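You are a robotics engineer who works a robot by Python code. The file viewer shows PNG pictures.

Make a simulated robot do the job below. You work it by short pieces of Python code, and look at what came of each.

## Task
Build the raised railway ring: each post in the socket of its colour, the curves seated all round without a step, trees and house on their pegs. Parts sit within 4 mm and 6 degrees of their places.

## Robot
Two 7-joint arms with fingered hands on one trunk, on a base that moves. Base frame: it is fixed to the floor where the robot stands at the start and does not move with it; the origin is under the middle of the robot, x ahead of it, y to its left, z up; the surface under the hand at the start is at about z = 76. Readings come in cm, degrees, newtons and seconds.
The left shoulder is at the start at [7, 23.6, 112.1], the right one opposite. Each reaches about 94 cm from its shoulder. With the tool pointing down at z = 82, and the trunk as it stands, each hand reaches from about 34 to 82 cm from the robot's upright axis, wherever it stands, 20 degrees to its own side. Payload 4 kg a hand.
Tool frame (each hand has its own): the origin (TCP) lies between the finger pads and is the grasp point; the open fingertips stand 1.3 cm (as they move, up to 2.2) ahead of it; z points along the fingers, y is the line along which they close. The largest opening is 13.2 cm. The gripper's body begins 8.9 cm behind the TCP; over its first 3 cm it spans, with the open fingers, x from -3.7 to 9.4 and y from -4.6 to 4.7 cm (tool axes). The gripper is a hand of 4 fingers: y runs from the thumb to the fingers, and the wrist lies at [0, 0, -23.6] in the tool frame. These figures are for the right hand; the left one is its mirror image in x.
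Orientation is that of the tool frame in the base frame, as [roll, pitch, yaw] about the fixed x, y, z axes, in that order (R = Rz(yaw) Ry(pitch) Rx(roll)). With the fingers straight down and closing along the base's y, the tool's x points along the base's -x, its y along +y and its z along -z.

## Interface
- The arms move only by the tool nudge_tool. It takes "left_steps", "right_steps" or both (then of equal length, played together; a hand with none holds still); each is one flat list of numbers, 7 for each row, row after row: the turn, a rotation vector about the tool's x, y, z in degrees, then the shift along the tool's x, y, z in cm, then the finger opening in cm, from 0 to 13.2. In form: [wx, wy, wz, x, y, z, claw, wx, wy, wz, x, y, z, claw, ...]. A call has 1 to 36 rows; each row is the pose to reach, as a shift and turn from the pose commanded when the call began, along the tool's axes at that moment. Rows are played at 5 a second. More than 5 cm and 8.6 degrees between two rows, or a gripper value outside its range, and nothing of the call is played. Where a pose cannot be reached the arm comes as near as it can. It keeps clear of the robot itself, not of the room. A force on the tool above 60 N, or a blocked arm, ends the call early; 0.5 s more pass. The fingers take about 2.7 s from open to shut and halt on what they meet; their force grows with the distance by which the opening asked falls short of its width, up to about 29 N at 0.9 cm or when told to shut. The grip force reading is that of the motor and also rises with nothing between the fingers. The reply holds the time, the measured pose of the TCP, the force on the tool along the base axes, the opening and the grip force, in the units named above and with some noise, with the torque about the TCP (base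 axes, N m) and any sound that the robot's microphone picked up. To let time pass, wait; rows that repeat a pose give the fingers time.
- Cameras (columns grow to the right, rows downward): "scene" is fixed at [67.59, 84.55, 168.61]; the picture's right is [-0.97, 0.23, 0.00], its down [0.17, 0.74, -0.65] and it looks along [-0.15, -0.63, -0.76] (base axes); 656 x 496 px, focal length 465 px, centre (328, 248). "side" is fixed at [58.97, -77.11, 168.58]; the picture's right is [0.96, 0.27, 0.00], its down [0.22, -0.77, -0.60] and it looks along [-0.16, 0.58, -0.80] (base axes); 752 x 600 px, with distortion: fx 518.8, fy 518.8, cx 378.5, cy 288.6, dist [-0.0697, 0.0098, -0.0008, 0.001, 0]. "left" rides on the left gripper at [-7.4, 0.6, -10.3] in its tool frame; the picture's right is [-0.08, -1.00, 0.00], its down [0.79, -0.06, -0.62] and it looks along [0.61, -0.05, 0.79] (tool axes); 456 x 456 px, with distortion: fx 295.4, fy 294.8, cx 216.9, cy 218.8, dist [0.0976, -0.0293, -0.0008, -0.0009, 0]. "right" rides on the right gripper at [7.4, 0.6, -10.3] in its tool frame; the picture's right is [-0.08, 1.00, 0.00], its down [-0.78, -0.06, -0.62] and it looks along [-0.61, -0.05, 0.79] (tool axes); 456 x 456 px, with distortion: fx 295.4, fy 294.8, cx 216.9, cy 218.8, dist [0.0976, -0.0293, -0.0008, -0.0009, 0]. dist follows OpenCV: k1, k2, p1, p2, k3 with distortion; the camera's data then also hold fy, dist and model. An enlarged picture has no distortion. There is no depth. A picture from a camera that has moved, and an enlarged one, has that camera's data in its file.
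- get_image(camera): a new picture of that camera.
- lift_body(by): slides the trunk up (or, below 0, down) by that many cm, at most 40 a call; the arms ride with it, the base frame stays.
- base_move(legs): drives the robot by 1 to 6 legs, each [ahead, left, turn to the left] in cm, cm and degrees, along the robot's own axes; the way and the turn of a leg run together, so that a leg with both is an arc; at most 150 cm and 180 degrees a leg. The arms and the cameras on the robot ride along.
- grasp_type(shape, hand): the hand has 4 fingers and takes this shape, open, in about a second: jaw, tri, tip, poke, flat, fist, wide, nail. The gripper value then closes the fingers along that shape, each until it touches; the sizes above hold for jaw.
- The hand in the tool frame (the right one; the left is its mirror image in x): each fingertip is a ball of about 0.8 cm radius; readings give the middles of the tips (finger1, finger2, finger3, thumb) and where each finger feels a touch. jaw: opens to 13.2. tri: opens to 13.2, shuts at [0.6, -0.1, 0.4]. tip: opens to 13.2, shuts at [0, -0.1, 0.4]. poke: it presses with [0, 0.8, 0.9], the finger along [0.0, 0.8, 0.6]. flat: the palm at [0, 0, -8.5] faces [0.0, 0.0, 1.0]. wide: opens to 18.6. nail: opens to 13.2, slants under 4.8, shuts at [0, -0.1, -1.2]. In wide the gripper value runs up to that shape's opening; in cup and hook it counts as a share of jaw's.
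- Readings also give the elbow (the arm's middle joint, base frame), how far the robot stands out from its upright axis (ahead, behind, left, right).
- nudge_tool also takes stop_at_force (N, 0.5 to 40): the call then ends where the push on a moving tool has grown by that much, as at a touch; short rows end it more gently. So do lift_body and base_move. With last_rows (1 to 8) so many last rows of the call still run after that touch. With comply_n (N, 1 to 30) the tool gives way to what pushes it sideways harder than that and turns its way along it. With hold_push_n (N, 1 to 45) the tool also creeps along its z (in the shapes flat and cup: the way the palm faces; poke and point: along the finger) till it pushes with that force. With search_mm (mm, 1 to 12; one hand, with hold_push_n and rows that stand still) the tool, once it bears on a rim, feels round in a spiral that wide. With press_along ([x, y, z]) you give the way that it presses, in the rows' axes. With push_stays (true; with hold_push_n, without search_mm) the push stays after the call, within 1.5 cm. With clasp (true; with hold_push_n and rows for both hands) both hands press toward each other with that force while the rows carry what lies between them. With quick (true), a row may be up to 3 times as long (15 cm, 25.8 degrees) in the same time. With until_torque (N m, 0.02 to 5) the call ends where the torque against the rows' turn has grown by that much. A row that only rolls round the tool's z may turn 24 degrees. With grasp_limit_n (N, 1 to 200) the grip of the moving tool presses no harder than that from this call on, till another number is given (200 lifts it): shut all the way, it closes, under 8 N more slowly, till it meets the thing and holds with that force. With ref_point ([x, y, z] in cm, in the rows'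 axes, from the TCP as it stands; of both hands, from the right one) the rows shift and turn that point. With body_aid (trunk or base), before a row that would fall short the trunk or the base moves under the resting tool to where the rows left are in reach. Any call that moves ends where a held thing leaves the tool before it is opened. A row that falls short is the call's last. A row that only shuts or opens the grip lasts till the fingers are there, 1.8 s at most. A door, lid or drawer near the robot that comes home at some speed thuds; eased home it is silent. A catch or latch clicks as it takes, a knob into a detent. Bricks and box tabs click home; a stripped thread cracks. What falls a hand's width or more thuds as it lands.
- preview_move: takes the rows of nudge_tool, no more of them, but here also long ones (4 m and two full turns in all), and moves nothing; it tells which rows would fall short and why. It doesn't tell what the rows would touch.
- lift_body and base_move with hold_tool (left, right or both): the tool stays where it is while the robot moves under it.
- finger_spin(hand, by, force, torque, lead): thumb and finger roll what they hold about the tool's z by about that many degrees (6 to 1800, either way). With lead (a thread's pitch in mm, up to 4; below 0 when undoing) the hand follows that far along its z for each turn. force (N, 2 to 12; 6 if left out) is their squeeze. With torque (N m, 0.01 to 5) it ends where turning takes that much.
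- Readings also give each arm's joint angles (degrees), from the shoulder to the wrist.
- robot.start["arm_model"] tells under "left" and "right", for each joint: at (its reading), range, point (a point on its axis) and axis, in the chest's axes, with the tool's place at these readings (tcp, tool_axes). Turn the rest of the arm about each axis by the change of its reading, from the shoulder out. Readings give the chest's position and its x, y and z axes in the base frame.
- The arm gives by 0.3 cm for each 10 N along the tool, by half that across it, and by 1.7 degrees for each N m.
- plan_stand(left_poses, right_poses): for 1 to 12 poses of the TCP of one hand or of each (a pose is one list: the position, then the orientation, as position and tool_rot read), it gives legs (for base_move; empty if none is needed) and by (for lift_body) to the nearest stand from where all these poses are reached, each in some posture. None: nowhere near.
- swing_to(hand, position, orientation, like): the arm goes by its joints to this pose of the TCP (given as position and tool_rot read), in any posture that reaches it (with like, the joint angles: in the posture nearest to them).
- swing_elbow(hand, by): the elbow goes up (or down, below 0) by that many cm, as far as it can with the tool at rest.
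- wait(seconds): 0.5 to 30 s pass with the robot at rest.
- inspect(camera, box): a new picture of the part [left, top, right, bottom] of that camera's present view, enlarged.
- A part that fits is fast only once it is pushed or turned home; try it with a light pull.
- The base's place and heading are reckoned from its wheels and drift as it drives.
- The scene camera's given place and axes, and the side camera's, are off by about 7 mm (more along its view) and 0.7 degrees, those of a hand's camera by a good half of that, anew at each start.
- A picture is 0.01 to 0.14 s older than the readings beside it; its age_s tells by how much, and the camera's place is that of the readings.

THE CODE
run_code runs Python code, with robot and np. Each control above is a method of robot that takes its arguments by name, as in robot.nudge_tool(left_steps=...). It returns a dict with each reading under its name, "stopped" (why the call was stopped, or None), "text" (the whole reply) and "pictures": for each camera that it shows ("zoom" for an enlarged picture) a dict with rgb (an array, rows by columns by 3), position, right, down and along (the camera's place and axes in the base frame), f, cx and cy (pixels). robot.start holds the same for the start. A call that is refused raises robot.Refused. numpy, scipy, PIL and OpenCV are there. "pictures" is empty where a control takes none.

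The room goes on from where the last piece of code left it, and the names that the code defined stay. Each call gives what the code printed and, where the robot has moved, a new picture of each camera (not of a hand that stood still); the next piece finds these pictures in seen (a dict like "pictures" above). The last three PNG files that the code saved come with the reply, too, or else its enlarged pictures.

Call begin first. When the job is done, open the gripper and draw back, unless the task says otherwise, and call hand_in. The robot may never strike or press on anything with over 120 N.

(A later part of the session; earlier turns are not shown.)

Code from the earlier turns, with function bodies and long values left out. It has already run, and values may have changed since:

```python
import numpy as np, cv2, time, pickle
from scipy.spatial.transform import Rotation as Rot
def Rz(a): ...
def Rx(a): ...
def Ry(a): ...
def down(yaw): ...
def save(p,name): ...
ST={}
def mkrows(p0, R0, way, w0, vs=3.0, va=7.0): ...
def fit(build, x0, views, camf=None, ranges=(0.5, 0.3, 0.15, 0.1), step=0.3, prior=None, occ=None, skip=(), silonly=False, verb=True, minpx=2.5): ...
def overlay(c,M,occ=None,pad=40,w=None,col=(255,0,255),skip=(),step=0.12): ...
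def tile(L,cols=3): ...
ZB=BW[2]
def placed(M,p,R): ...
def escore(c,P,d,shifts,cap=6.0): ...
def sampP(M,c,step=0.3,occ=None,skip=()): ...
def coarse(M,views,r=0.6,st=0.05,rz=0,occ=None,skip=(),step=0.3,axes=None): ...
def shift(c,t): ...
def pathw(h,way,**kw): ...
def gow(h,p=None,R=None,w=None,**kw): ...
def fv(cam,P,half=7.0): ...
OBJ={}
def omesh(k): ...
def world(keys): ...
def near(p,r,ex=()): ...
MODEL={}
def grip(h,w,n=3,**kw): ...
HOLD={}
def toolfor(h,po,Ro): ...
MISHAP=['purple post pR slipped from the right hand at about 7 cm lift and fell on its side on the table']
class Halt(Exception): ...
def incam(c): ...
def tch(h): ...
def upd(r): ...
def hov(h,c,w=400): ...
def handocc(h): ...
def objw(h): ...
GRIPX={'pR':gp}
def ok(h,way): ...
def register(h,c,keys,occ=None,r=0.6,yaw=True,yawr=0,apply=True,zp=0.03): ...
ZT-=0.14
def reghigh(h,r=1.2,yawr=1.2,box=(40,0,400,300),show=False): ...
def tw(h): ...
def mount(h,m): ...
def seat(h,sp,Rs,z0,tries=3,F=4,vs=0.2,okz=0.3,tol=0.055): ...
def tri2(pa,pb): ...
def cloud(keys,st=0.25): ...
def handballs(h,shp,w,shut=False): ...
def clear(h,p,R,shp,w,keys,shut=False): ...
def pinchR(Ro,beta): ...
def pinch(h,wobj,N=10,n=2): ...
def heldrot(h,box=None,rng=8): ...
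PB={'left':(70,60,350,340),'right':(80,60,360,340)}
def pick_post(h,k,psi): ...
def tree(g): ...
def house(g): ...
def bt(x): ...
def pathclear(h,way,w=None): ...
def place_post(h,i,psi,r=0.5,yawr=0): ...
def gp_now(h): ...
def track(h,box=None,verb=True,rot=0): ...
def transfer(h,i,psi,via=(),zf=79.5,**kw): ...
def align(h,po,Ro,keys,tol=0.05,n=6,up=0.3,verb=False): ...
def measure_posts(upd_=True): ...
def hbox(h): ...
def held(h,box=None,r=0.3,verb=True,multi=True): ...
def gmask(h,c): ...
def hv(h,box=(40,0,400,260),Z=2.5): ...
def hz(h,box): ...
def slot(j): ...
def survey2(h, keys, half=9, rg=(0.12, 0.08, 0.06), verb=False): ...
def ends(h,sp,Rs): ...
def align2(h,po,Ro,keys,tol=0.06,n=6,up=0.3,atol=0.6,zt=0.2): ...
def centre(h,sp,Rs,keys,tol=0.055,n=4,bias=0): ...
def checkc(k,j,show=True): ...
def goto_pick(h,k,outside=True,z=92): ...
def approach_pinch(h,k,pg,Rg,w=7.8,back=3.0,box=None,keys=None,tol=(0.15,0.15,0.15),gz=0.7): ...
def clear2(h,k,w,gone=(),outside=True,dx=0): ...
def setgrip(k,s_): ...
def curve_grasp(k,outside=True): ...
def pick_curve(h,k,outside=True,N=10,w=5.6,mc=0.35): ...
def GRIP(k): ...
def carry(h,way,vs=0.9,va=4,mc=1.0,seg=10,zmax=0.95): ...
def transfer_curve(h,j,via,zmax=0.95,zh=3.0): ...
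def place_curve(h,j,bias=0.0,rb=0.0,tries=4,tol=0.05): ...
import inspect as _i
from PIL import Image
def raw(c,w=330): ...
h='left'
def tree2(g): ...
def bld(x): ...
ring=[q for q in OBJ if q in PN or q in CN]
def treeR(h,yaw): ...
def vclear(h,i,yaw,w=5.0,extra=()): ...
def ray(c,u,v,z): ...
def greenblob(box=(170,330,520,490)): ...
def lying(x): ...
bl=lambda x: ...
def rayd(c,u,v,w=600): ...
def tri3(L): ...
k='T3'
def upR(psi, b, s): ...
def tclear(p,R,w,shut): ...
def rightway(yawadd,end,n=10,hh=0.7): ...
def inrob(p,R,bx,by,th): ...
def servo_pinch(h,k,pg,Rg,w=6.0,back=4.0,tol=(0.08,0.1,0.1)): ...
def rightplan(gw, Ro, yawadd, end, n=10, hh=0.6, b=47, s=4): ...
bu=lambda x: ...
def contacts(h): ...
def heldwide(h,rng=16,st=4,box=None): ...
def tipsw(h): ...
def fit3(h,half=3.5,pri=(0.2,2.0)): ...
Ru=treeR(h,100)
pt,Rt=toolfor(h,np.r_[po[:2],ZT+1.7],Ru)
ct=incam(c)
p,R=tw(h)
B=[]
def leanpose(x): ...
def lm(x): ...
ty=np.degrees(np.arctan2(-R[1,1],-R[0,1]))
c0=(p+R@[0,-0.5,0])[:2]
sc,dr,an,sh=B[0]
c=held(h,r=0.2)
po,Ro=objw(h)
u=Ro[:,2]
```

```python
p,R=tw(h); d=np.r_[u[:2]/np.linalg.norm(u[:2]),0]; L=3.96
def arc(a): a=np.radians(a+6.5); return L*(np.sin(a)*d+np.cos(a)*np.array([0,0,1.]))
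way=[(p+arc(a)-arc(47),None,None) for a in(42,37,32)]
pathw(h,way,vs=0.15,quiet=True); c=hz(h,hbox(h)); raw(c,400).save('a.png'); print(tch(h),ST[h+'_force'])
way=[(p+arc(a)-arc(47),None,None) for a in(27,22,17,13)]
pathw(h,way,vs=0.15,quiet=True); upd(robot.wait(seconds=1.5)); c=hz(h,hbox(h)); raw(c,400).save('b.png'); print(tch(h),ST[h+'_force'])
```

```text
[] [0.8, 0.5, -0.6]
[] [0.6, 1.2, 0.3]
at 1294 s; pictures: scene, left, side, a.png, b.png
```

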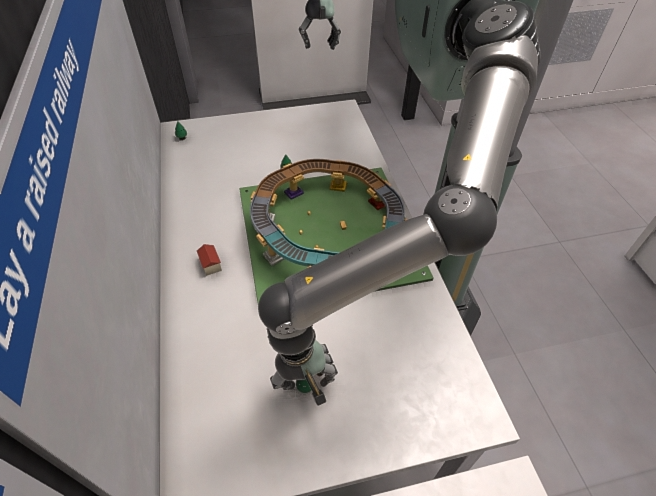

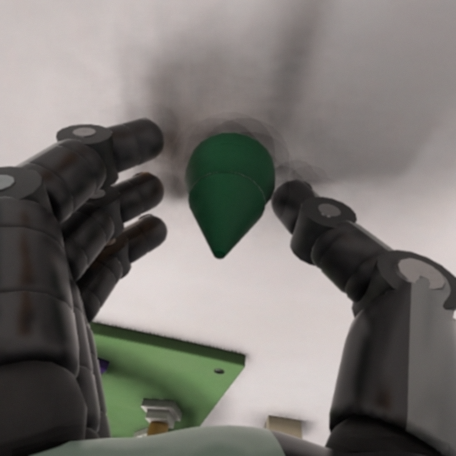

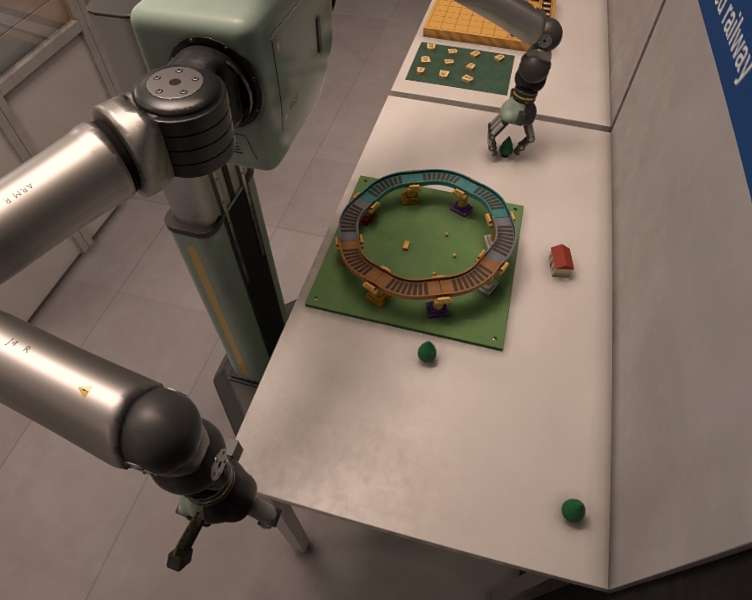

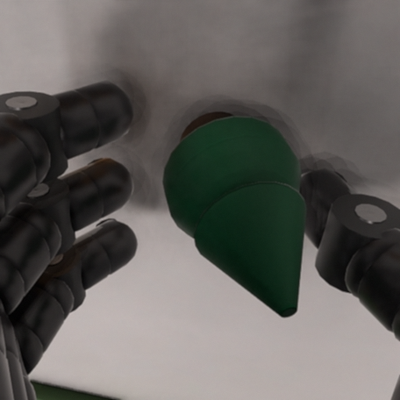

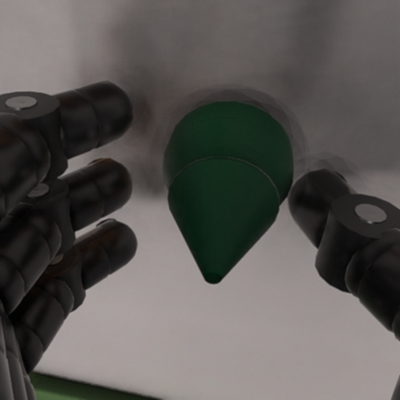

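```python
p,R=tw(h); po=np.r_[(p+R@[0,-0.3,0])[:2],ZT]; HOLD[h]=(k,R.T@(po-p),R.T); grip(h,6.4); held(h,r=0.6); po,Ro=objw(h); print(po-[0,0,ZT],np.degrees(np.arcsin(Ro[:2,2])))
OBJ[k]=(np.r_[po[:2],ZT],np.eye(3)); HOLD.pop(h)
pathw(h,[(p+[0,0,2],None,None)],vs=0.6,quiet=True); pathw(h,[(p+[0,0,11],down(100),None)],quiet=True)
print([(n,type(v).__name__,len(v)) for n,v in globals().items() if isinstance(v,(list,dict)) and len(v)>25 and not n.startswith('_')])
import dis
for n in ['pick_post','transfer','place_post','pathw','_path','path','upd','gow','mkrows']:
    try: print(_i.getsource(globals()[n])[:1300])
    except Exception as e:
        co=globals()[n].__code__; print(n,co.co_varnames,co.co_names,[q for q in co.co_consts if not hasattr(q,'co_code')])
Image.new('RGB',(8,8)).save('z.png')
```

```text
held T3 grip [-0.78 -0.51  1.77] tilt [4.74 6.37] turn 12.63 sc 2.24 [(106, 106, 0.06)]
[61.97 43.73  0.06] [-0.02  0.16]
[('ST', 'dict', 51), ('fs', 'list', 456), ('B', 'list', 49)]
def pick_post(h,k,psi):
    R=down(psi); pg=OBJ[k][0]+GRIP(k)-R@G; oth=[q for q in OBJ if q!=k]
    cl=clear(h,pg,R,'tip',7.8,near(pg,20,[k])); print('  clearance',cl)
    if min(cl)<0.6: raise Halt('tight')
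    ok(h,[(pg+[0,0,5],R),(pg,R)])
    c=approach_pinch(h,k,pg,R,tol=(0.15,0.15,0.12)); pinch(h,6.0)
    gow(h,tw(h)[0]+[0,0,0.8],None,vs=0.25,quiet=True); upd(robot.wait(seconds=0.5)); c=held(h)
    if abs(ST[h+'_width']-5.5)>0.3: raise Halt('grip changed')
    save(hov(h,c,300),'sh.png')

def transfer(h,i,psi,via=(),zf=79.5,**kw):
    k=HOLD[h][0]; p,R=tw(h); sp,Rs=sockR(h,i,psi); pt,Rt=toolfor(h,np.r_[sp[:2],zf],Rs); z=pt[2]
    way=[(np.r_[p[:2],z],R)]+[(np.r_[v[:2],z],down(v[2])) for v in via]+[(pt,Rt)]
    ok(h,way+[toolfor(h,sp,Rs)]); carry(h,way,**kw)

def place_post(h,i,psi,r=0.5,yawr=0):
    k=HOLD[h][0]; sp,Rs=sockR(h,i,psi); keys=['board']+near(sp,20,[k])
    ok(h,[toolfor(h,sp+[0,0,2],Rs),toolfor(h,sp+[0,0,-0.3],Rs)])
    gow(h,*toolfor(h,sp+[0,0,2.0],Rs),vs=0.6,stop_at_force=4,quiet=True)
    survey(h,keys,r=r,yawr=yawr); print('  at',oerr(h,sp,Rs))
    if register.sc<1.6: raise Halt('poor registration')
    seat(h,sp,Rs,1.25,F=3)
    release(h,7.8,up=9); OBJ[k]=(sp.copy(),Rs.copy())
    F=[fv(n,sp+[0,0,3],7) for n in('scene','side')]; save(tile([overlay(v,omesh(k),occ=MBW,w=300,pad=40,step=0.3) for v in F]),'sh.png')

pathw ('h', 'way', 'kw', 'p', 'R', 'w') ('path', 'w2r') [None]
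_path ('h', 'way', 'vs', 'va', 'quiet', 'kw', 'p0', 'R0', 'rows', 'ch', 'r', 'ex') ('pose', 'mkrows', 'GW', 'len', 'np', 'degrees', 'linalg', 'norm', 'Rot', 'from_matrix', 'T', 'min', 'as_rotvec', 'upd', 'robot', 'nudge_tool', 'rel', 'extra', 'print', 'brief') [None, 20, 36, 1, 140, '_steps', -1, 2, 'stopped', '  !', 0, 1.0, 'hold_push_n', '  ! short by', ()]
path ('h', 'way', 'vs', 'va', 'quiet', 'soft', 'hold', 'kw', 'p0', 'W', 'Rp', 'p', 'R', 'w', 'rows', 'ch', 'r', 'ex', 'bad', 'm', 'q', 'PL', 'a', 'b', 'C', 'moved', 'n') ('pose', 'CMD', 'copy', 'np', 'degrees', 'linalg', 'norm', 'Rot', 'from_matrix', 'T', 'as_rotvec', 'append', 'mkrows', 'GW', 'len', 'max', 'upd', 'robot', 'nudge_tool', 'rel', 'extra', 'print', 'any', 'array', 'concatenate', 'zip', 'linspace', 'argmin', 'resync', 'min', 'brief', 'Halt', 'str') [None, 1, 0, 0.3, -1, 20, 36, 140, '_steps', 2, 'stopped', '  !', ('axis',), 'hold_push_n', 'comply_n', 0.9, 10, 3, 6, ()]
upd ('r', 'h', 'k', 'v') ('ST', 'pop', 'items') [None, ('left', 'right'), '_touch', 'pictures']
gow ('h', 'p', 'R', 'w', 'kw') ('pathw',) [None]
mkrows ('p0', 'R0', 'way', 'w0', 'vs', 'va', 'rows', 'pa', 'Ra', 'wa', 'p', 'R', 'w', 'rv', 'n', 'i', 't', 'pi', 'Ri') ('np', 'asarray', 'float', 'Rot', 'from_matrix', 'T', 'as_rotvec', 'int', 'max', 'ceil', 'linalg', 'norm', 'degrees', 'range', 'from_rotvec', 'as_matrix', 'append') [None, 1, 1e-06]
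at 1298 s; pictures: scene, left, side, z.png
```

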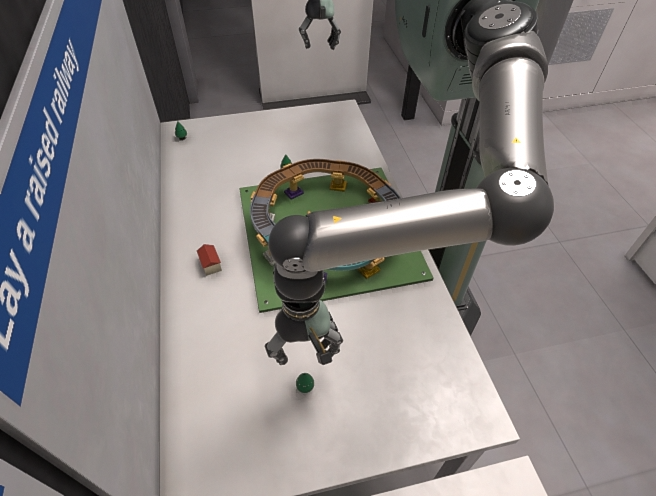

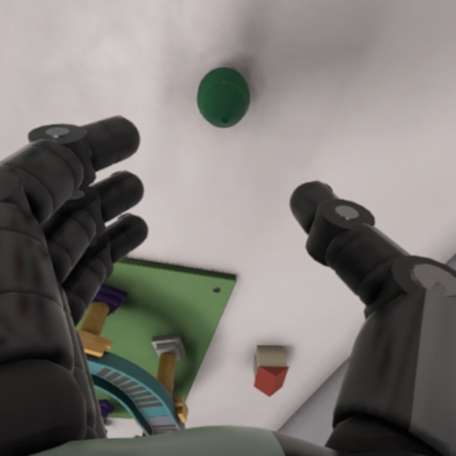

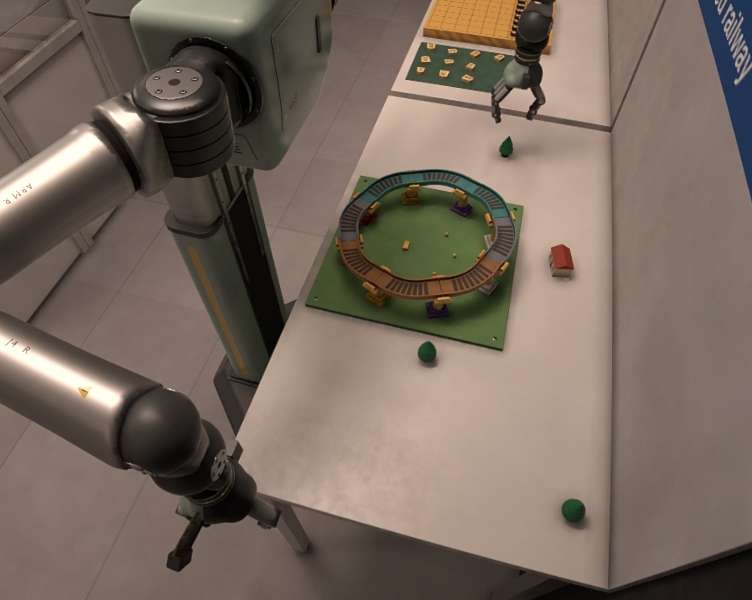

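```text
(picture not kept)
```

```python
GT_=np.array([0,-0.12,0.39])
def treeTool(yaw): 
    R=down(yaw)@Rx(2.0)
    if R[2,1]<0: R=down(yaw)@Rx(-2.0)
    return R
def pick_tree(h,k,yaw,N=8,zg=1.76,w=5.6):
    GRIPX[k]=np.array([0,0,zg]); R=treeTool(yaw); pg=OBJ[k][0]+GRIP(k)-R@GT_
    cl=clear(h,pg,R,'jaw',w,near(pg,30,[k]) or ring); print('  clearance',cl)
    if min(cl)<0.5: raise Halt('tight')
    way=[(pg+[0,0,10],R)]; ok(h,way+[(pg,R)]); pathw(h,[(a,b_,w) for a,b_ in way],quiet=True)
    c=servo_pinch(h,k,pg,R,w=w,back=5.5,tol=(0.07,0.09,0.05))
    grip(h,4.4); grip(h,0,grasp_limit_n=N)
    for i in range(3):
        if ST[h+'_grip_force']>N-2 and i: break
        grip(h,0)
    c=held(h); print('  ',contacts(h),ST[h+'_width'],ST[h+'_grip_force'],ST[h+'_fingertips'])
    return c
reghigh(h); c=pick_tree(h,k,100); save(hov(h,c,400),'sh.png')
```

```text
register left d= [ 0.01 -0.12 -0.07  0.31] ztot 0.03 score 2.01 [(340, 357, 0.28)]
  clearance (17.65, 0.67, 22.6)
  held T3 grip [ 0.21 -0.16  6.06] tilt [-0.05  1.76] turn 10.85 sc 2.21 [(111, 111, 0.05)]
  held T3 grip [-0.01 -0.14  1.33] tilt [0.   1.85] turn 10.65 sc 2.25 [(108, 108, 0.06)]
  held T3 grip [-0.01 -0.14  0.34] tilt [-0.22  1.83] turn 10.54 sc 2.26 [(108, 108, 0.04)]
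  held T3 grip [ 0.1  -0.33  0.3 ] tilt [1.25 0.62] turn 10.40 sc 0.87 [(32, 65, 0.19)]
   [[2.09, 2.56], [1.77, 1.43], [2.12, 2.62], [1.3, 1.92]] 1.54 5.5 [[-2.32, 0.03, 0.51], [-0.09, 2.04, 0.52], [2.26, 0.35, 0.5], [0.05, -2.31, 0.29]]
at 1312 s; pictures: scene, left, side, sh.png
```

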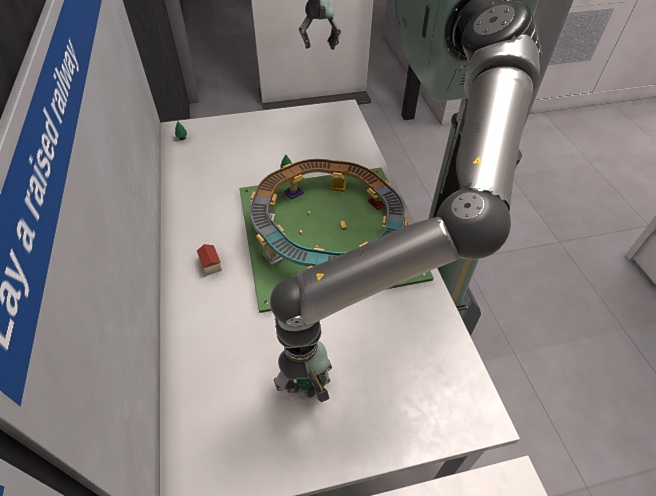

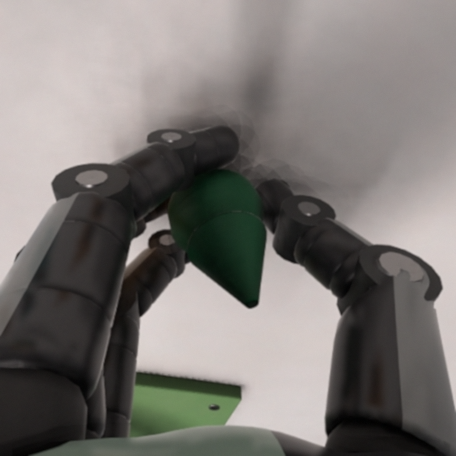

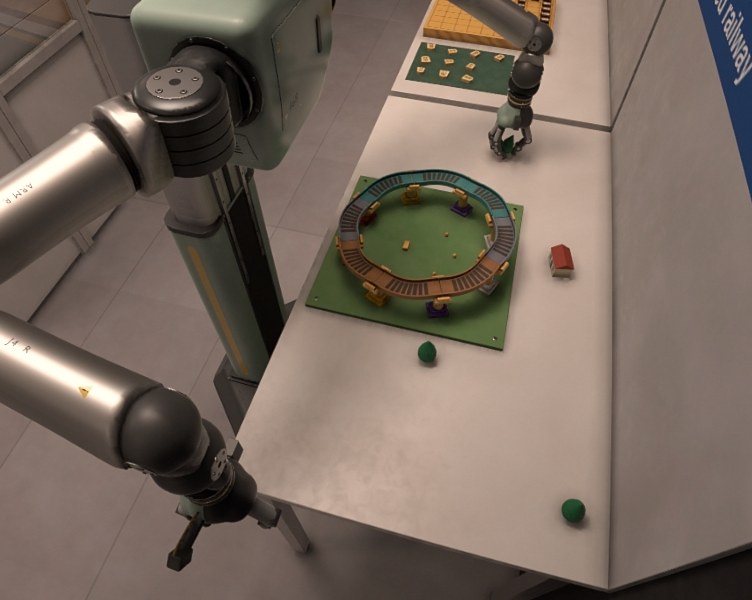

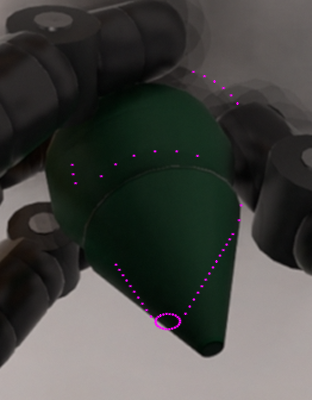

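```python
upd(robot.wait(seconds=0.5)); print(tch(h),ST[h+'_width'],ST[h+'_grip_force'],ST[h+'_fingertips'])
c=heldwide(h,rng=24,st=4); po,Ro=objw(h); u=Ro[:,2]; print(contacts(h),po-[0,0,ZT],'lean',np.degrees(np.arccos(u[2])),np.degrees(np.arctan2(u[1],u[0])),tipsw(h)[:,2]-ZT)
save(tile([hov(h,c,400),overlay(fv('side',po+[0,0,2],3),placed(MODEL[k],po,Ro),w=500,pad=120,step=0.3)]),'sh.png')
```

```text
[[-1.62, 0.68, -0.46], [0.01, 1.5, 0.72], [1.88, 0.8, -0.48], [0.08, -1.63, 0.07]] 1.54 5.5 [[-2.32, 0.03, 0.51], [-0.09, 2.04, 0.52], [2.26, 0.35, 0.5], [0.05, -2.31, 0.29]]
  held T3 grip [ 0.17  0.24 -0.32] tilt [  0.36 -14.32] turn 11.56 sc 2.09 [(66, 66, 0.02)]
[[1.94, 1.82], [1.01, 0.45], [1.88, 1.88], [1.81, 1.75]] [61.16 43.43  0.75] lean 16.11903700693335 9.083646077927643 [1.6  1.66 1.63 1.75]
at 1314 s; pictures: scene, side, sh.png
```

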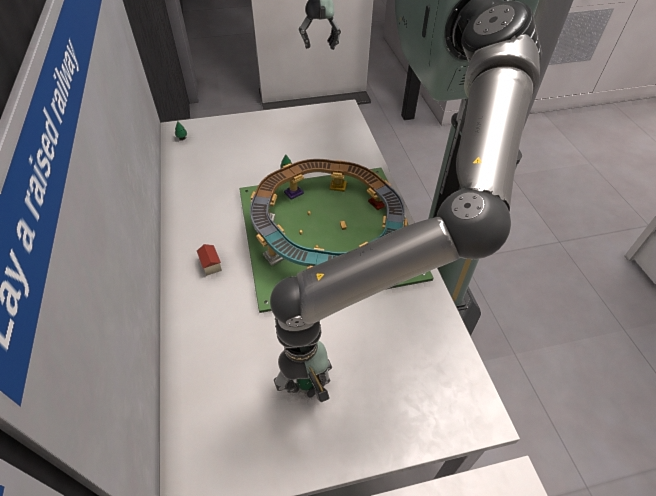

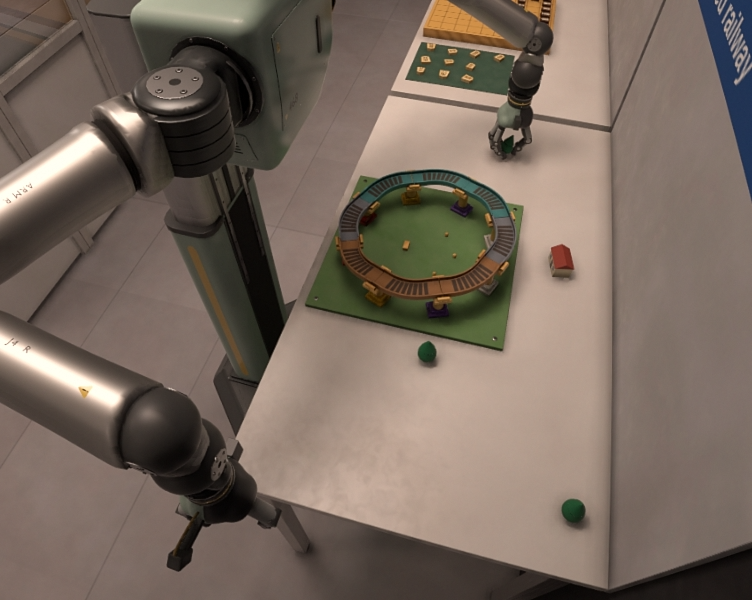

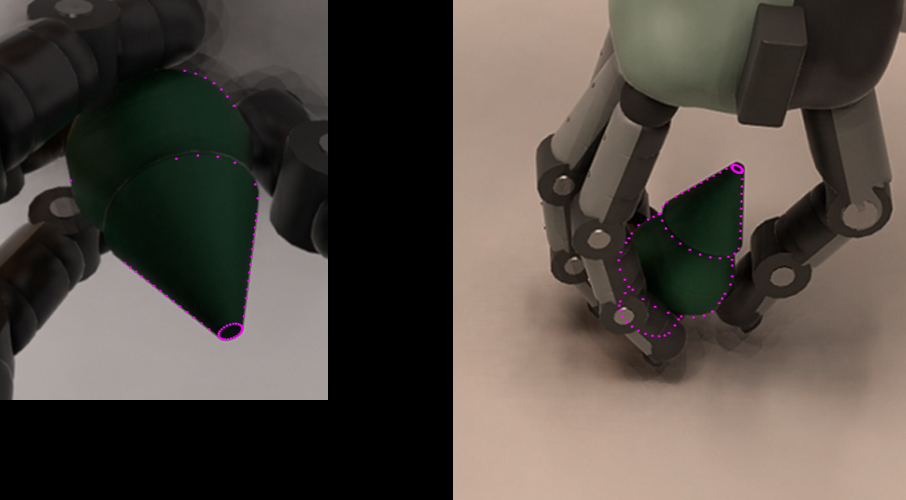

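```python
def lowest(h):
    po,Ro=objw(h); return (MODEL[HOLD[h][0]].verts()@Ro.T+po)[:,2].min()
def lean(h):
    u=objw(h)[1][:,2]; return round(float(np.degrees(np.arccos(u[2]))),1),round(float(np.degrees(np.arctan2(u[1],u[0]))))
def unlean(h,by,dz=0):
    po,Ro=objw(h); u=Ro[:,2]; ax=np.cross(u,[0,0,1.]); Q=Rot.from_rotvec(ax/np.linalg.norm(ax)*np.radians(by)).as_matrix()
    gow(h,*toolfor(h,po+[0,0,dz],Q@Ro),vs=0.3,va=2,quiet=True)
unlean(h,5,0.2); held(h,multi=False); print(lean(h),lowest(h)-ZT,tipsw(h)[:,2]-ZT)
gow(h,tw(h)[0]-[0,0,lowest(h)-ZT+0.3],None,vs=0.12,stop_at_force=1.5,soft=True,quiet=True); held(h,multi=False); print(lean(h),lowest(h)-ZT,tipsw(h)[:,2]-ZT,tch(h))
L=[]
for w_ in(2.4,3.0,3.6,4.2):
    grip(h,w_,n=4); L.append(raw(hz(h,hbox(h)),330)); print(w_,tch(h),ST[h+'_force'])
save(tile(L,4),'sh.png')
```

```text
held T3 grip [ 0.15  0.24 -0.35] tilt [  0.07 -14.2 ] turn 11.79 sc 2.08 [(67, 67, 0.03)]
(11.2, 10) 0.776184006884435 [1.85 1.74 1.85 2.2 ]
  ! ['stopped in row 7 (left hand): touch']
  held T3 grip [ 0.16  0.23 -0.35] tilt [ -0.15 -14.08] turn 12.11 sc 2.07 [(67, 67, 0.03)]
(11.1, 11) 0.2324511447981905 [1.31 1.19 1.31 1.65] [[-1.62, 0.68, -0.54], [0.1, 1.52, 0.73], [1.84, 0.8, -0.5], [0.08, -1.56, 0.1]]
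2.4 [[nan, nan, nan], [0.0, 2.37, 1.29], [nan, nan, nan], [nan, nan, nan]] [0.8, 0.2, 0.5]
3.0 [] [1.0, -0.1, 0.4]
3.6 [] [0.2, -0.3, -0.2]
4.2 [] [-0.3, -0.3, 0.7]
Traceback (most recent call last):
  File "code142", line 14, in <module>
    save(tile(L,4),'sh.png')
         ~~~~^^^^^
AttributeError: 'Image' object has no attribute 'shape'. Did you mean: 'save'?
at 1326 s; pictures: scene, left, side, 2370_zoom.png, 2373_zoom.png, 2376_zoom.png
```

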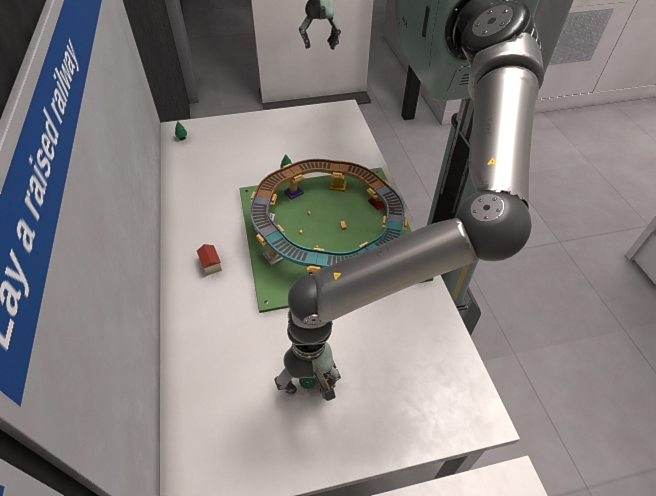

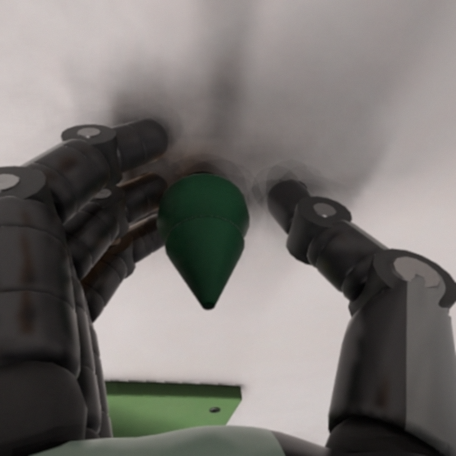

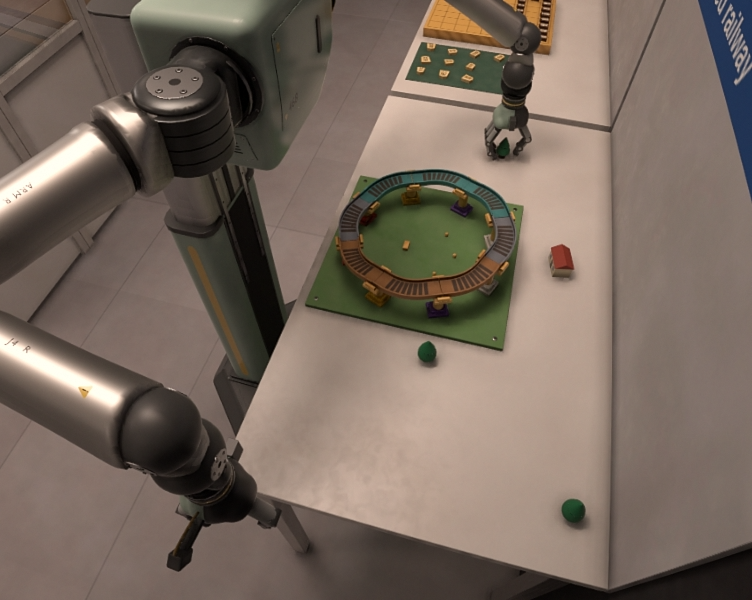

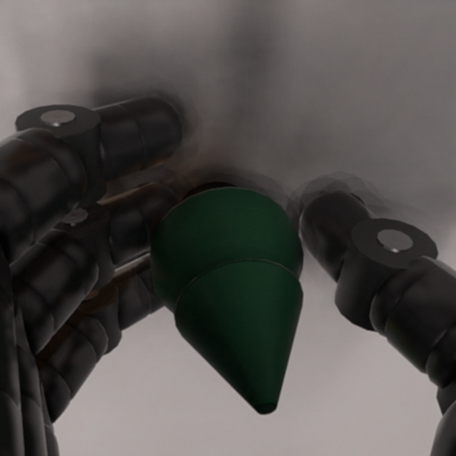

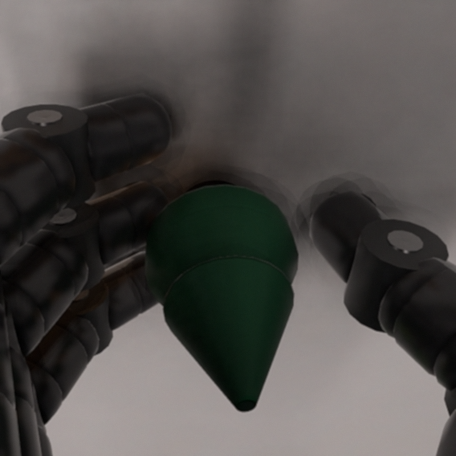

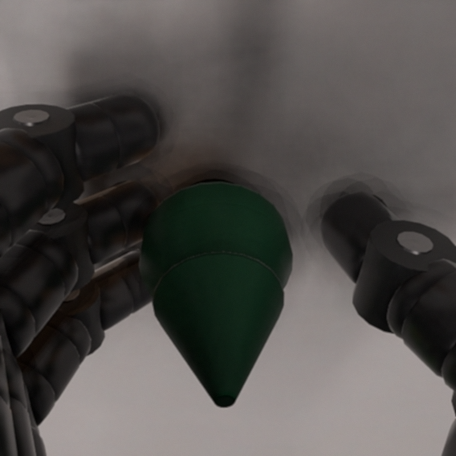

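```python
for w_ in(4.8,5.4,6.6): grip(h,w_,n=4)
p,R=tw(h); po=np.r_[(p+R@[0.1,0.6,0])[:2],ZT]; HOLD[h]=(k,R.T@(po-p),R.T); c=held(h,r=0.7); po,Ro=objw(h); print(po-[0,0,ZT],lean(h),HOLD[h][1],ST[h+'_fingertips'])
save(hov(h,c,400),'sh.png')
```

```text
held T3 grip [0.55 0.65 0.01] tilt [-0.26 -2.91] turn 10.51 sc 2.22 [(110, 110, 0.07)]
[61.19 43.03  0.01] (0.4, 98) [0.55 0.73 1.77] [[-2.32, 4.03, 0.56], [0.03, 4.18, 0.55], [2.31, 4.15, 0.55], [0.02, -4.16, 0.4]]
at 1331 s; pictures: scene, left, side, sh.png
```

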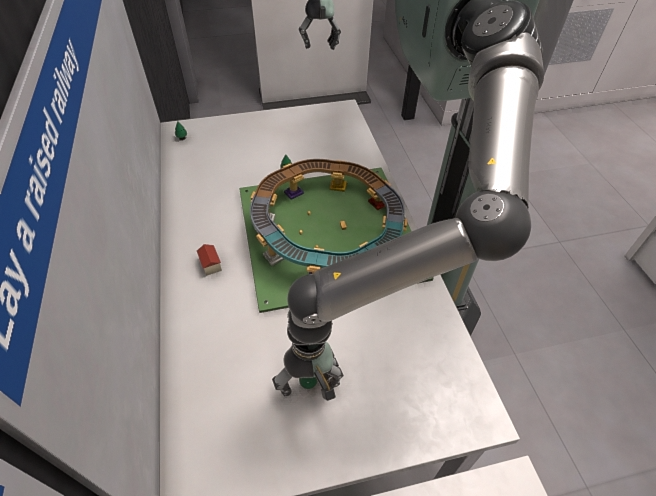

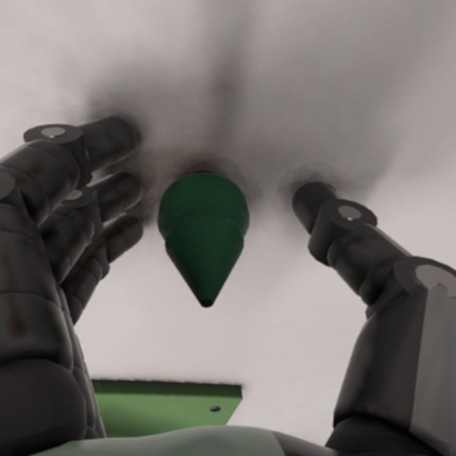

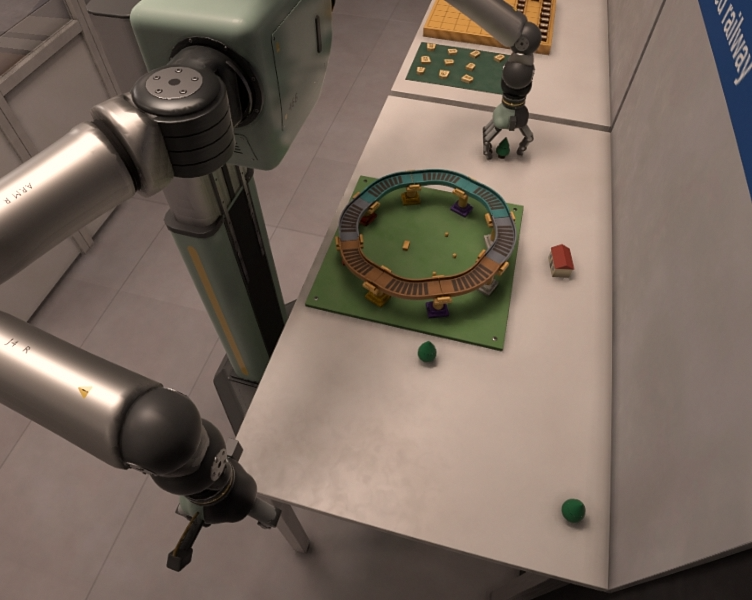

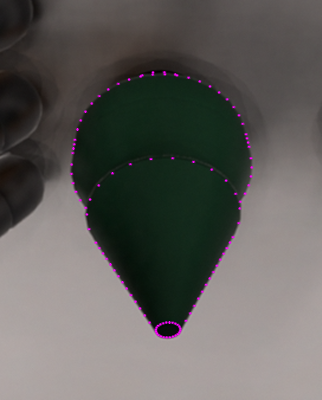

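```python
OBJ[k]=(np.r_[po[:2],ZT],np.eye(3)); HOLD.pop(h)
def treeTool(yaw,roll=2.0):
    R=down(yaw)@Rx(abs(roll))
    if R[2,1]*roll<0: R=down(yaw)@Rx(-abs(roll))
    return R
def close_tree(h,N):
    grip(h,4.4); grip(h,0,grasp_limit_n=N); w0=9
    for i in range(4):
        grip(h,0,n=4)
        if abs(ST[h+'_width']-w0)<0.08 and ST[h+'_grip_force']>4: break
        w0=ST[h+'_width']
def grab_tree(h,k,yaw,zg,roll,N=8,w=5.6,back=5.5,gz=0.39):
    GRIPX[k]=np.array([0,0,zg]); R=treeTool(yaw,roll); pg=OBJ[k][0]+GRIP(k)-R@np.array([0,-0.12,gz])
    cl=clear(h,pg,R,'jaw',w,near(pg,30,[k]) or ring); print('  clearance',cl)
    if min(cl)<0.45: raise Halt('tight')
    ok(h,[(pg-R[:,2]*back,R),(pg,R)]); servo_pinch(h,k,pg,R,w=w,back=back,tol=(0.07,0.09,0.05)); close_tree(h,N)
def cradle(h,k,yaw,back=5.5):
    grab_tree(h,k,yaw,1.74,1.0,back=back,gz=0.35)
    kk,t,A=HOLD[h]; Q=Rx(14)
    if (Q@A)[1,2]>0: Q=Rx(-14)
    A=Q@A; HOLD[h]=(k,np.array([0,0.24,-0.32])-A@[0,0,1.76],A); c=heldwide(h,rng=8,st=4)
    print('  ',contacts(h),lean(h),'rim',round(lowest(h)-OBJ[k][0][2],2),'tips',tipsw(h)[:,2]-OBJ[k][0][2],ST[h+'_width'],ST[h+'_grip_force']); return c
p,R=tw(h); pathw(h,[(p+[0,0,1.5],None,None)],vs=0.6,quiet=True)
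c=cradle(h,k,100,back=2.0); save(hov(h,c,400),'sh.png')
```

```text
clearance (16.62, 0.68, 23.5)
  held T3 grip [-0.12 -0.06  2.35] tilt [0.17 0.89] turn 10.66 sc 2.24 [(108, 108, 0.05)]
  held T3 grip [ 0.05 -0.19  1.38] tilt [0.08 0.89] turn 10.48 sc 2.23 [(108, 108, 0.06)]
  held T3 grip [ 0.02 -0.14  0.28] tilt [-0.17  0.91] turn 10.08 sc 2.27 [(107, 107, 0.05)]
  held T3 grip [ 0.02 -0.08  0.34] tilt [-0.15  0.91] turn 10.15 sc 2.22 [(107, 107, 0.06)]
  held T3 grip [ 0.02  0.26 -0.38] tilt [ -3.04 -16.11] turn 14.15 sc 2.07 [(70, 70, 0.03)]
   [[1.92, 1.66], [0.98, 0.44], [1.8, 1.8], [1.97, 1.84]] (17.3, 21) rim 0.51 tips [1.65 1.67 1.62 1.81] 1.67 7.7
at 1345 s; pictures: scene, left, side, sh.png
```

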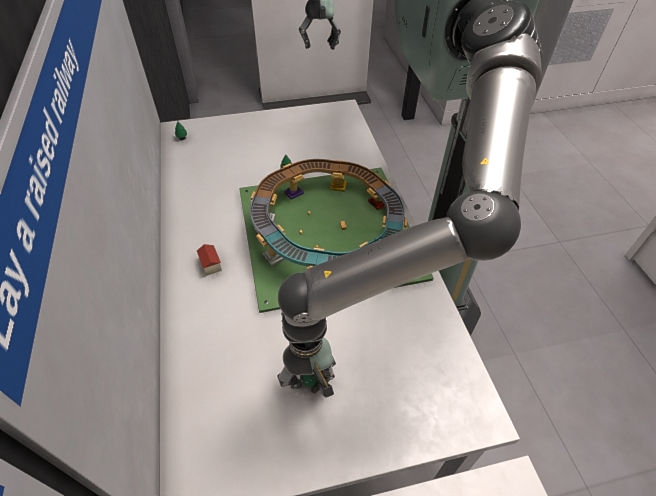

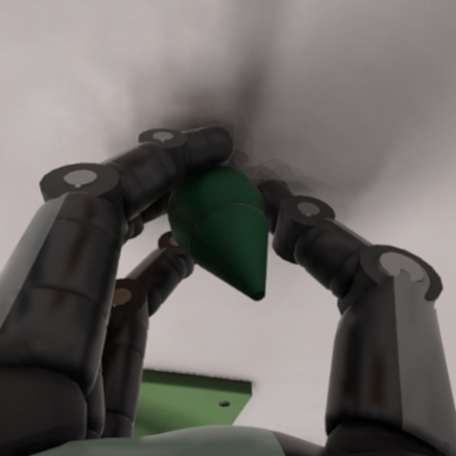

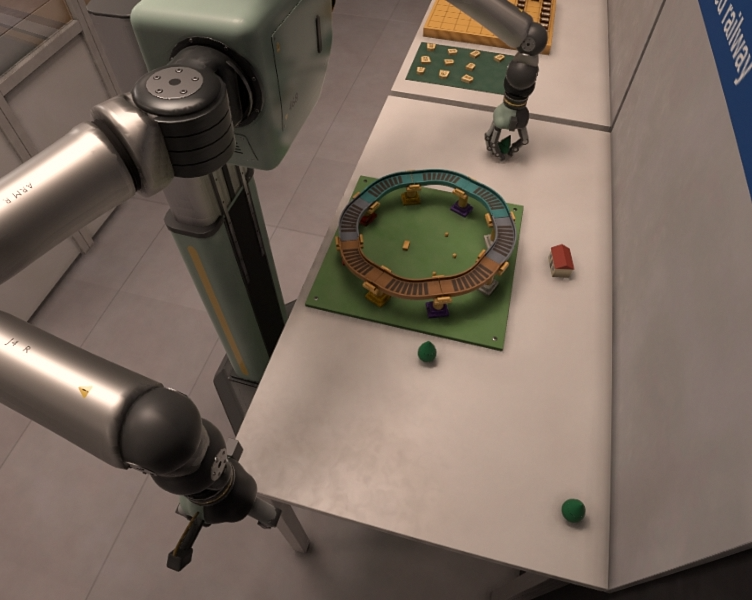

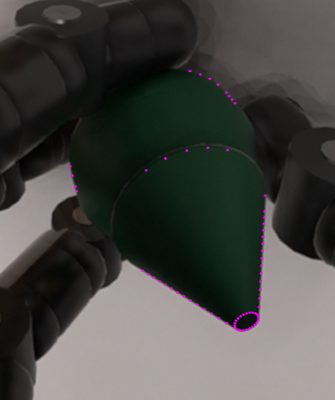

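```python
def carry_tree(h,way,vs=1.2,va=5,seg=9,mc=1.0):
    cl=pathclear(h,way); print('  path clearance',[float(v) for v in cl])
    if min(cl)<mc: raise Halt('path too tight')
    ok(h,way); p0,R0=tw(h); rows=mkrows(p0,R0,[(a,b,None) for a,b in way],0,vs,va); g0=HOLD[h][1].copy(); u0=HOLD[h][2][:,2].copy()
    for i in range(0,len(rows),seg):
        pathw(h,[(a,b,None) for a,b,_ in rows[i:i+seg]],vs=vs*1.4,va=va*1.4,quiet=True); c=held(h,r=0.15,multi=False,verb=False)
        d=np.abs(HOLD[h][1]-g0).max(); da=np.degrees(np.linalg.norm(HOLD[h][2][:,2]-u0)); print('  ',np.round(tw(h)[0],1),'moved %.2f %.1f'%(d,da),'sc %.2f'%held.sc,ST[h+'_width'],ST[h+'_grip_force'])
        if d>0.25 or da>4 or held.sc<1.6: save(hov(h,c,300),'sh.png'); raise Halt('moved in the fingers')
    return c
p,R=tw(h); z=p[2]+2.5
way=[(np.r_[p[:2],z],R),(np.r_[46,42,z],down(140)),(np.r_[52,33,z],down(172)),((51,31,89.3),down(172)),((49.3,2,89.3),down(172)),((49.3,2,81.5),down(172))]
c=carry_tree(h,way); save(hov(h,c,300),'sh.png')
```

```text
path clearance [2.0, 1.9, 25.3]
   [54.1 42.6 80.6] moved 0.01 0.5 sc 2.07 1.59 7.6
   [47.2 40.2 80.5] moved 0.01 0.6 sc 2.09 1.59 8.1
   [51.9 32.8 81.6] moved 0.02 0.7 sc 2.12 1.59 7.4
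   [50.9 28.7 89.3] moved 0.05 2.0 sc 2.21 1.47 7.4
   [50.3 18.2 89.3] moved 0.03 2.2 sc 2.16 1.47 8.5
   [49.7  7.9 89.3] moved 0.05 3.2 sc 2.09 1.4 8.2
   [49.4  2.  84.8] moved 0.08 3.8 sc 2.00 1.4 8.1
   [49.3  2.  81.5] moved 0.05 3.2 sc 2.02 1.4 8.4
at 1366 s; pictures: scene, left, side, sh.png
```

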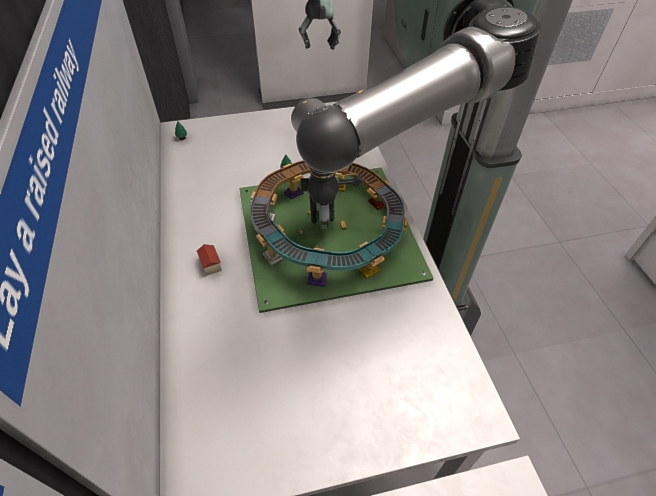

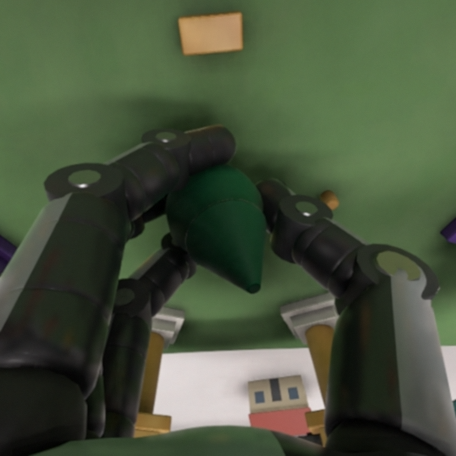

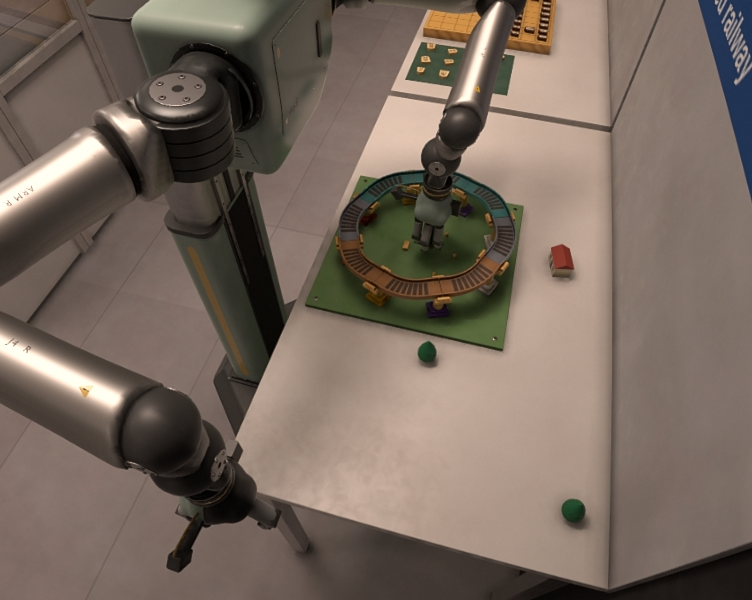

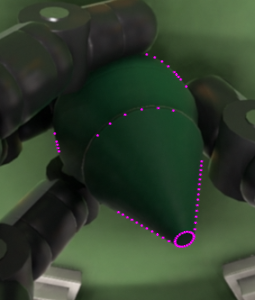

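```python
def reg_in(h,r=0.5,show=False,box=(20,0,440,400)):
    c=hv(h,box,2); hk=[HOLD[h][0]] if h in HOLD else []; keys=['board']+[q for q in near(tw(h)[0],32,hk) if q in ring or q in PLACED]
    occ=placed(MODEL[hk[0]],*objw(h)) if hk else None
    c=register(h,c,keys,r=r,occ=occ)
    if show or register.sc<1.5: save(overlay(c,world(keys),w=700,step=0.4,occ=occ),'sh.png')
    if register.sc<1.5: raise Halt('poor registration')
    return c
PLACED=[]
def setdown_tree(h,zs=ZB):
    k=HOLD[h][0]; held(h,r=0.15); print('  ',contacts(h),lean(h))
    unlean(h,max(lean(h)[0]-11,0)); held(h,r=0.15,multi=False); print('  ',lean(h),lowest(h)-zs,tipsw(h)[:,2]-zs)
    gap=(tipsw(h)[:,2].min()-0.9)-lowest(h); print('   tips above rim by %.2f'%gap)
    if gap<-0.3: raise Halt('trunk too high in the hand')
    gow(h,tw(h)[0]-[0,0,lowest(h)-zs-0.7],None,vs=0.4,stop_at_force=3,quiet=True)
    gow(h,tw(h)[0]-[0,0,lowest(h)-zs+0.3],None,vs=0.12,stop_at_force=1.5,soft=True,quiet=True); held(h,r=0.15,multi=False); print('  ',lean(h),lowest(h)-zs,tipsw(h)[:,2]-zs)
    po,Ro=objw(h)
    for w_ in(2.4,3.0,3.6,4.2,4.8,5.4,6.0): grip(h,w_,n=3)
    p,R=tw(h); po=np.r_[po[:2],zs]; HOLD[h]=(k,R.T@(po-p),R.T); c=held(h,r=0.6); po,Ro=objw(h); print('  stands',po-[0,0,zs],lean(h))
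    if held.sc<1.6 or lean(h)[0]>3: save(hov(h,c,400),'sh.png'); raise Halt('not standing as expected')
    OBJ[k]=(np.r_[po[:2],zs],np.eye(3)); return c
reg_in(h); c=setdown_tree(h); save(hov(h,c,400),'sh.png'); HOLD.pop(h)
```

```text
register left d= [ 0.14  0.03 -0.01 -0.18] ztot 0.07 score 2.10 [(221, 238, 0.2)]
  held T3 grip [-0.01  0.32 -0.32] tilt [ -5.85 -14.7 ] turn 17.11 sc 2.04 [(70, 70, 0.04)]
   [[1.86, 1.86], [1.0, 0.55], [1.82, 1.8], [1.88, 1.76]] (16.1, 103)
  held T3 grip [ 0.01  0.31 -0.32] tilt [ -6.03 -14.58] turn 17.33 sc 2.00 [(68, 68, 0.05)]
   (11.0, 106) 2.7735131227171337 [3.94 3.76 3.83 4.29]
   tips above rim by 0.08
  ! ['stopped in row 7 (left hand): touch']
  held T3 grip [-0.02  0.33 -0.39] tilt [ -6.67 -14.46] turn 17.32 sc 2.02 [(70, 70, 0.06)]
   (11.1, 109) 0.13682856960863887 [1.23 1.05 1.12 1.59]
  held T3 grip [0.55 1.1  0.11] tilt [-0.96 -4.31] turn -7.74 sc 1.81 [(102, 103, 0.11)]
  stands [49.89  0.74 -0.27] (0.5, 6)
at 1382 s; pictures: scene, left, side, sh.png
```

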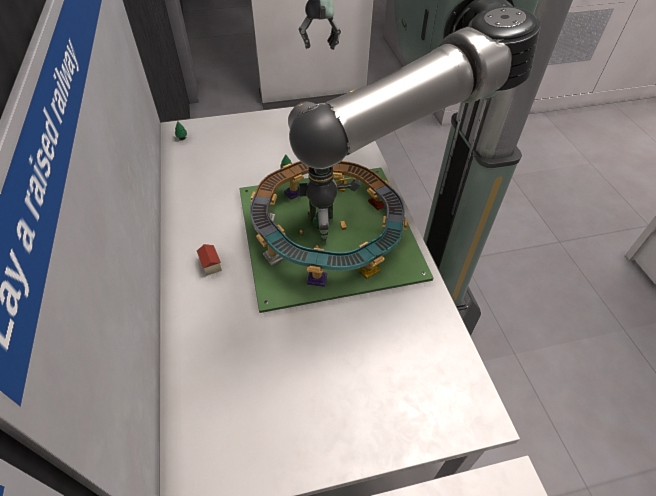

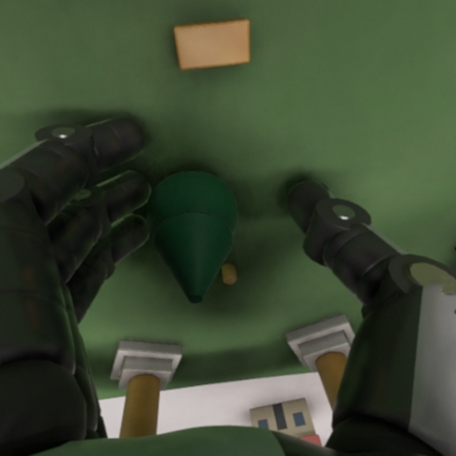

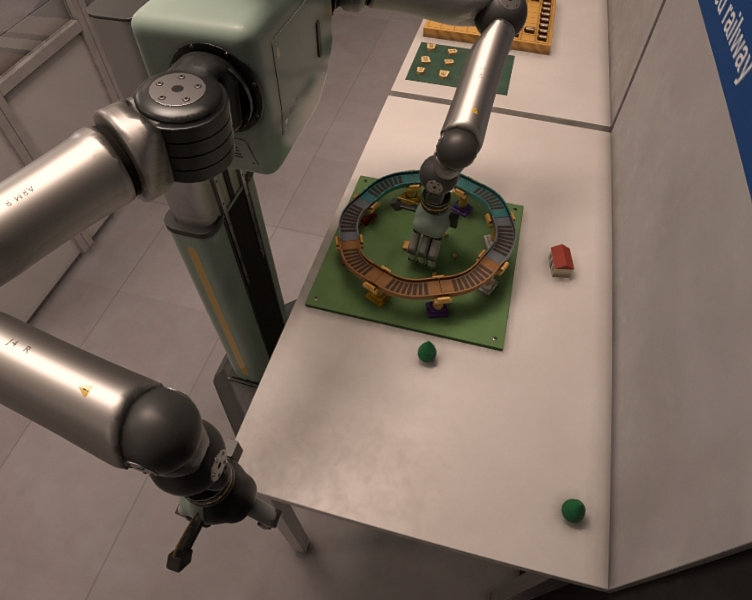

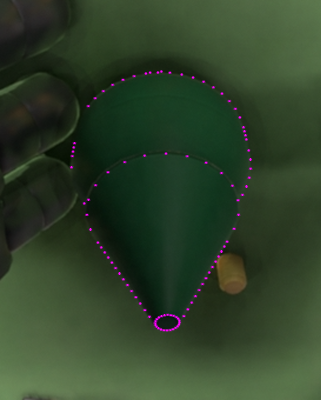

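```python
p,R=tw(h); grip(h,6.6); pathw(h,[(p+R[:,1]*0.9+[0,0,0.6],None,None)],vs=0.3,quiet=True,stop_at_force=3)
R=down(172); pathw(h,[(OBJ[k][0]+[0,0,4.2],R,None)],vs=0.5,quiet=True,stop_at_force=3)
c=reg_in(h); 
def fit_standing(h,k,c=None,cams=('scene','side'),zs=ZB,r=0.3):
    c=c or hz(h,PB[h]); bu=lambda x:placed(MODEL[k],np.r_[x,zs],np.eye(3)); x0=OBJ[k][0][:2]; B=[]
    for dx in np.arange(-r,r+.01,0.05):
        for dy in np.arange(-r,r+.01,0.05): B.append([dx,dy,0])
    P,d=sampP(bu(x0),c,0.2); sc=escore(c,P,d,np.array(B)); x0=x0+B[sc.argmax()][:2]
    x=fit(bu,x0,[c],ranges=(0.1,0.07,0.05),step=0.12,verb=False); print('  standing',x,x-OBJ[k][0][:2],fit.info); OBJ[k]=(np.r_[x,zs],np.eye(3)); return c
c2=fit_standing(h,k)
save(tile([overlay(c2,omesh(k),w=450,pad=60,step=0.15),overlay(c,world(['board']+ring),w=700,step=0.2,occ=omesh(k))]),'sh.png')
```

```text
register left d= [-0.1   0.03 -0.05 -0.09] ztot 0.02 score 2.06 [(510, 533, 0.21)]
  standing [49.89  0.68] [ 0.01 -0.06] [(196, 196, 0.15)]
at 1387 s; pictures: scene, left, side, sh.png
```

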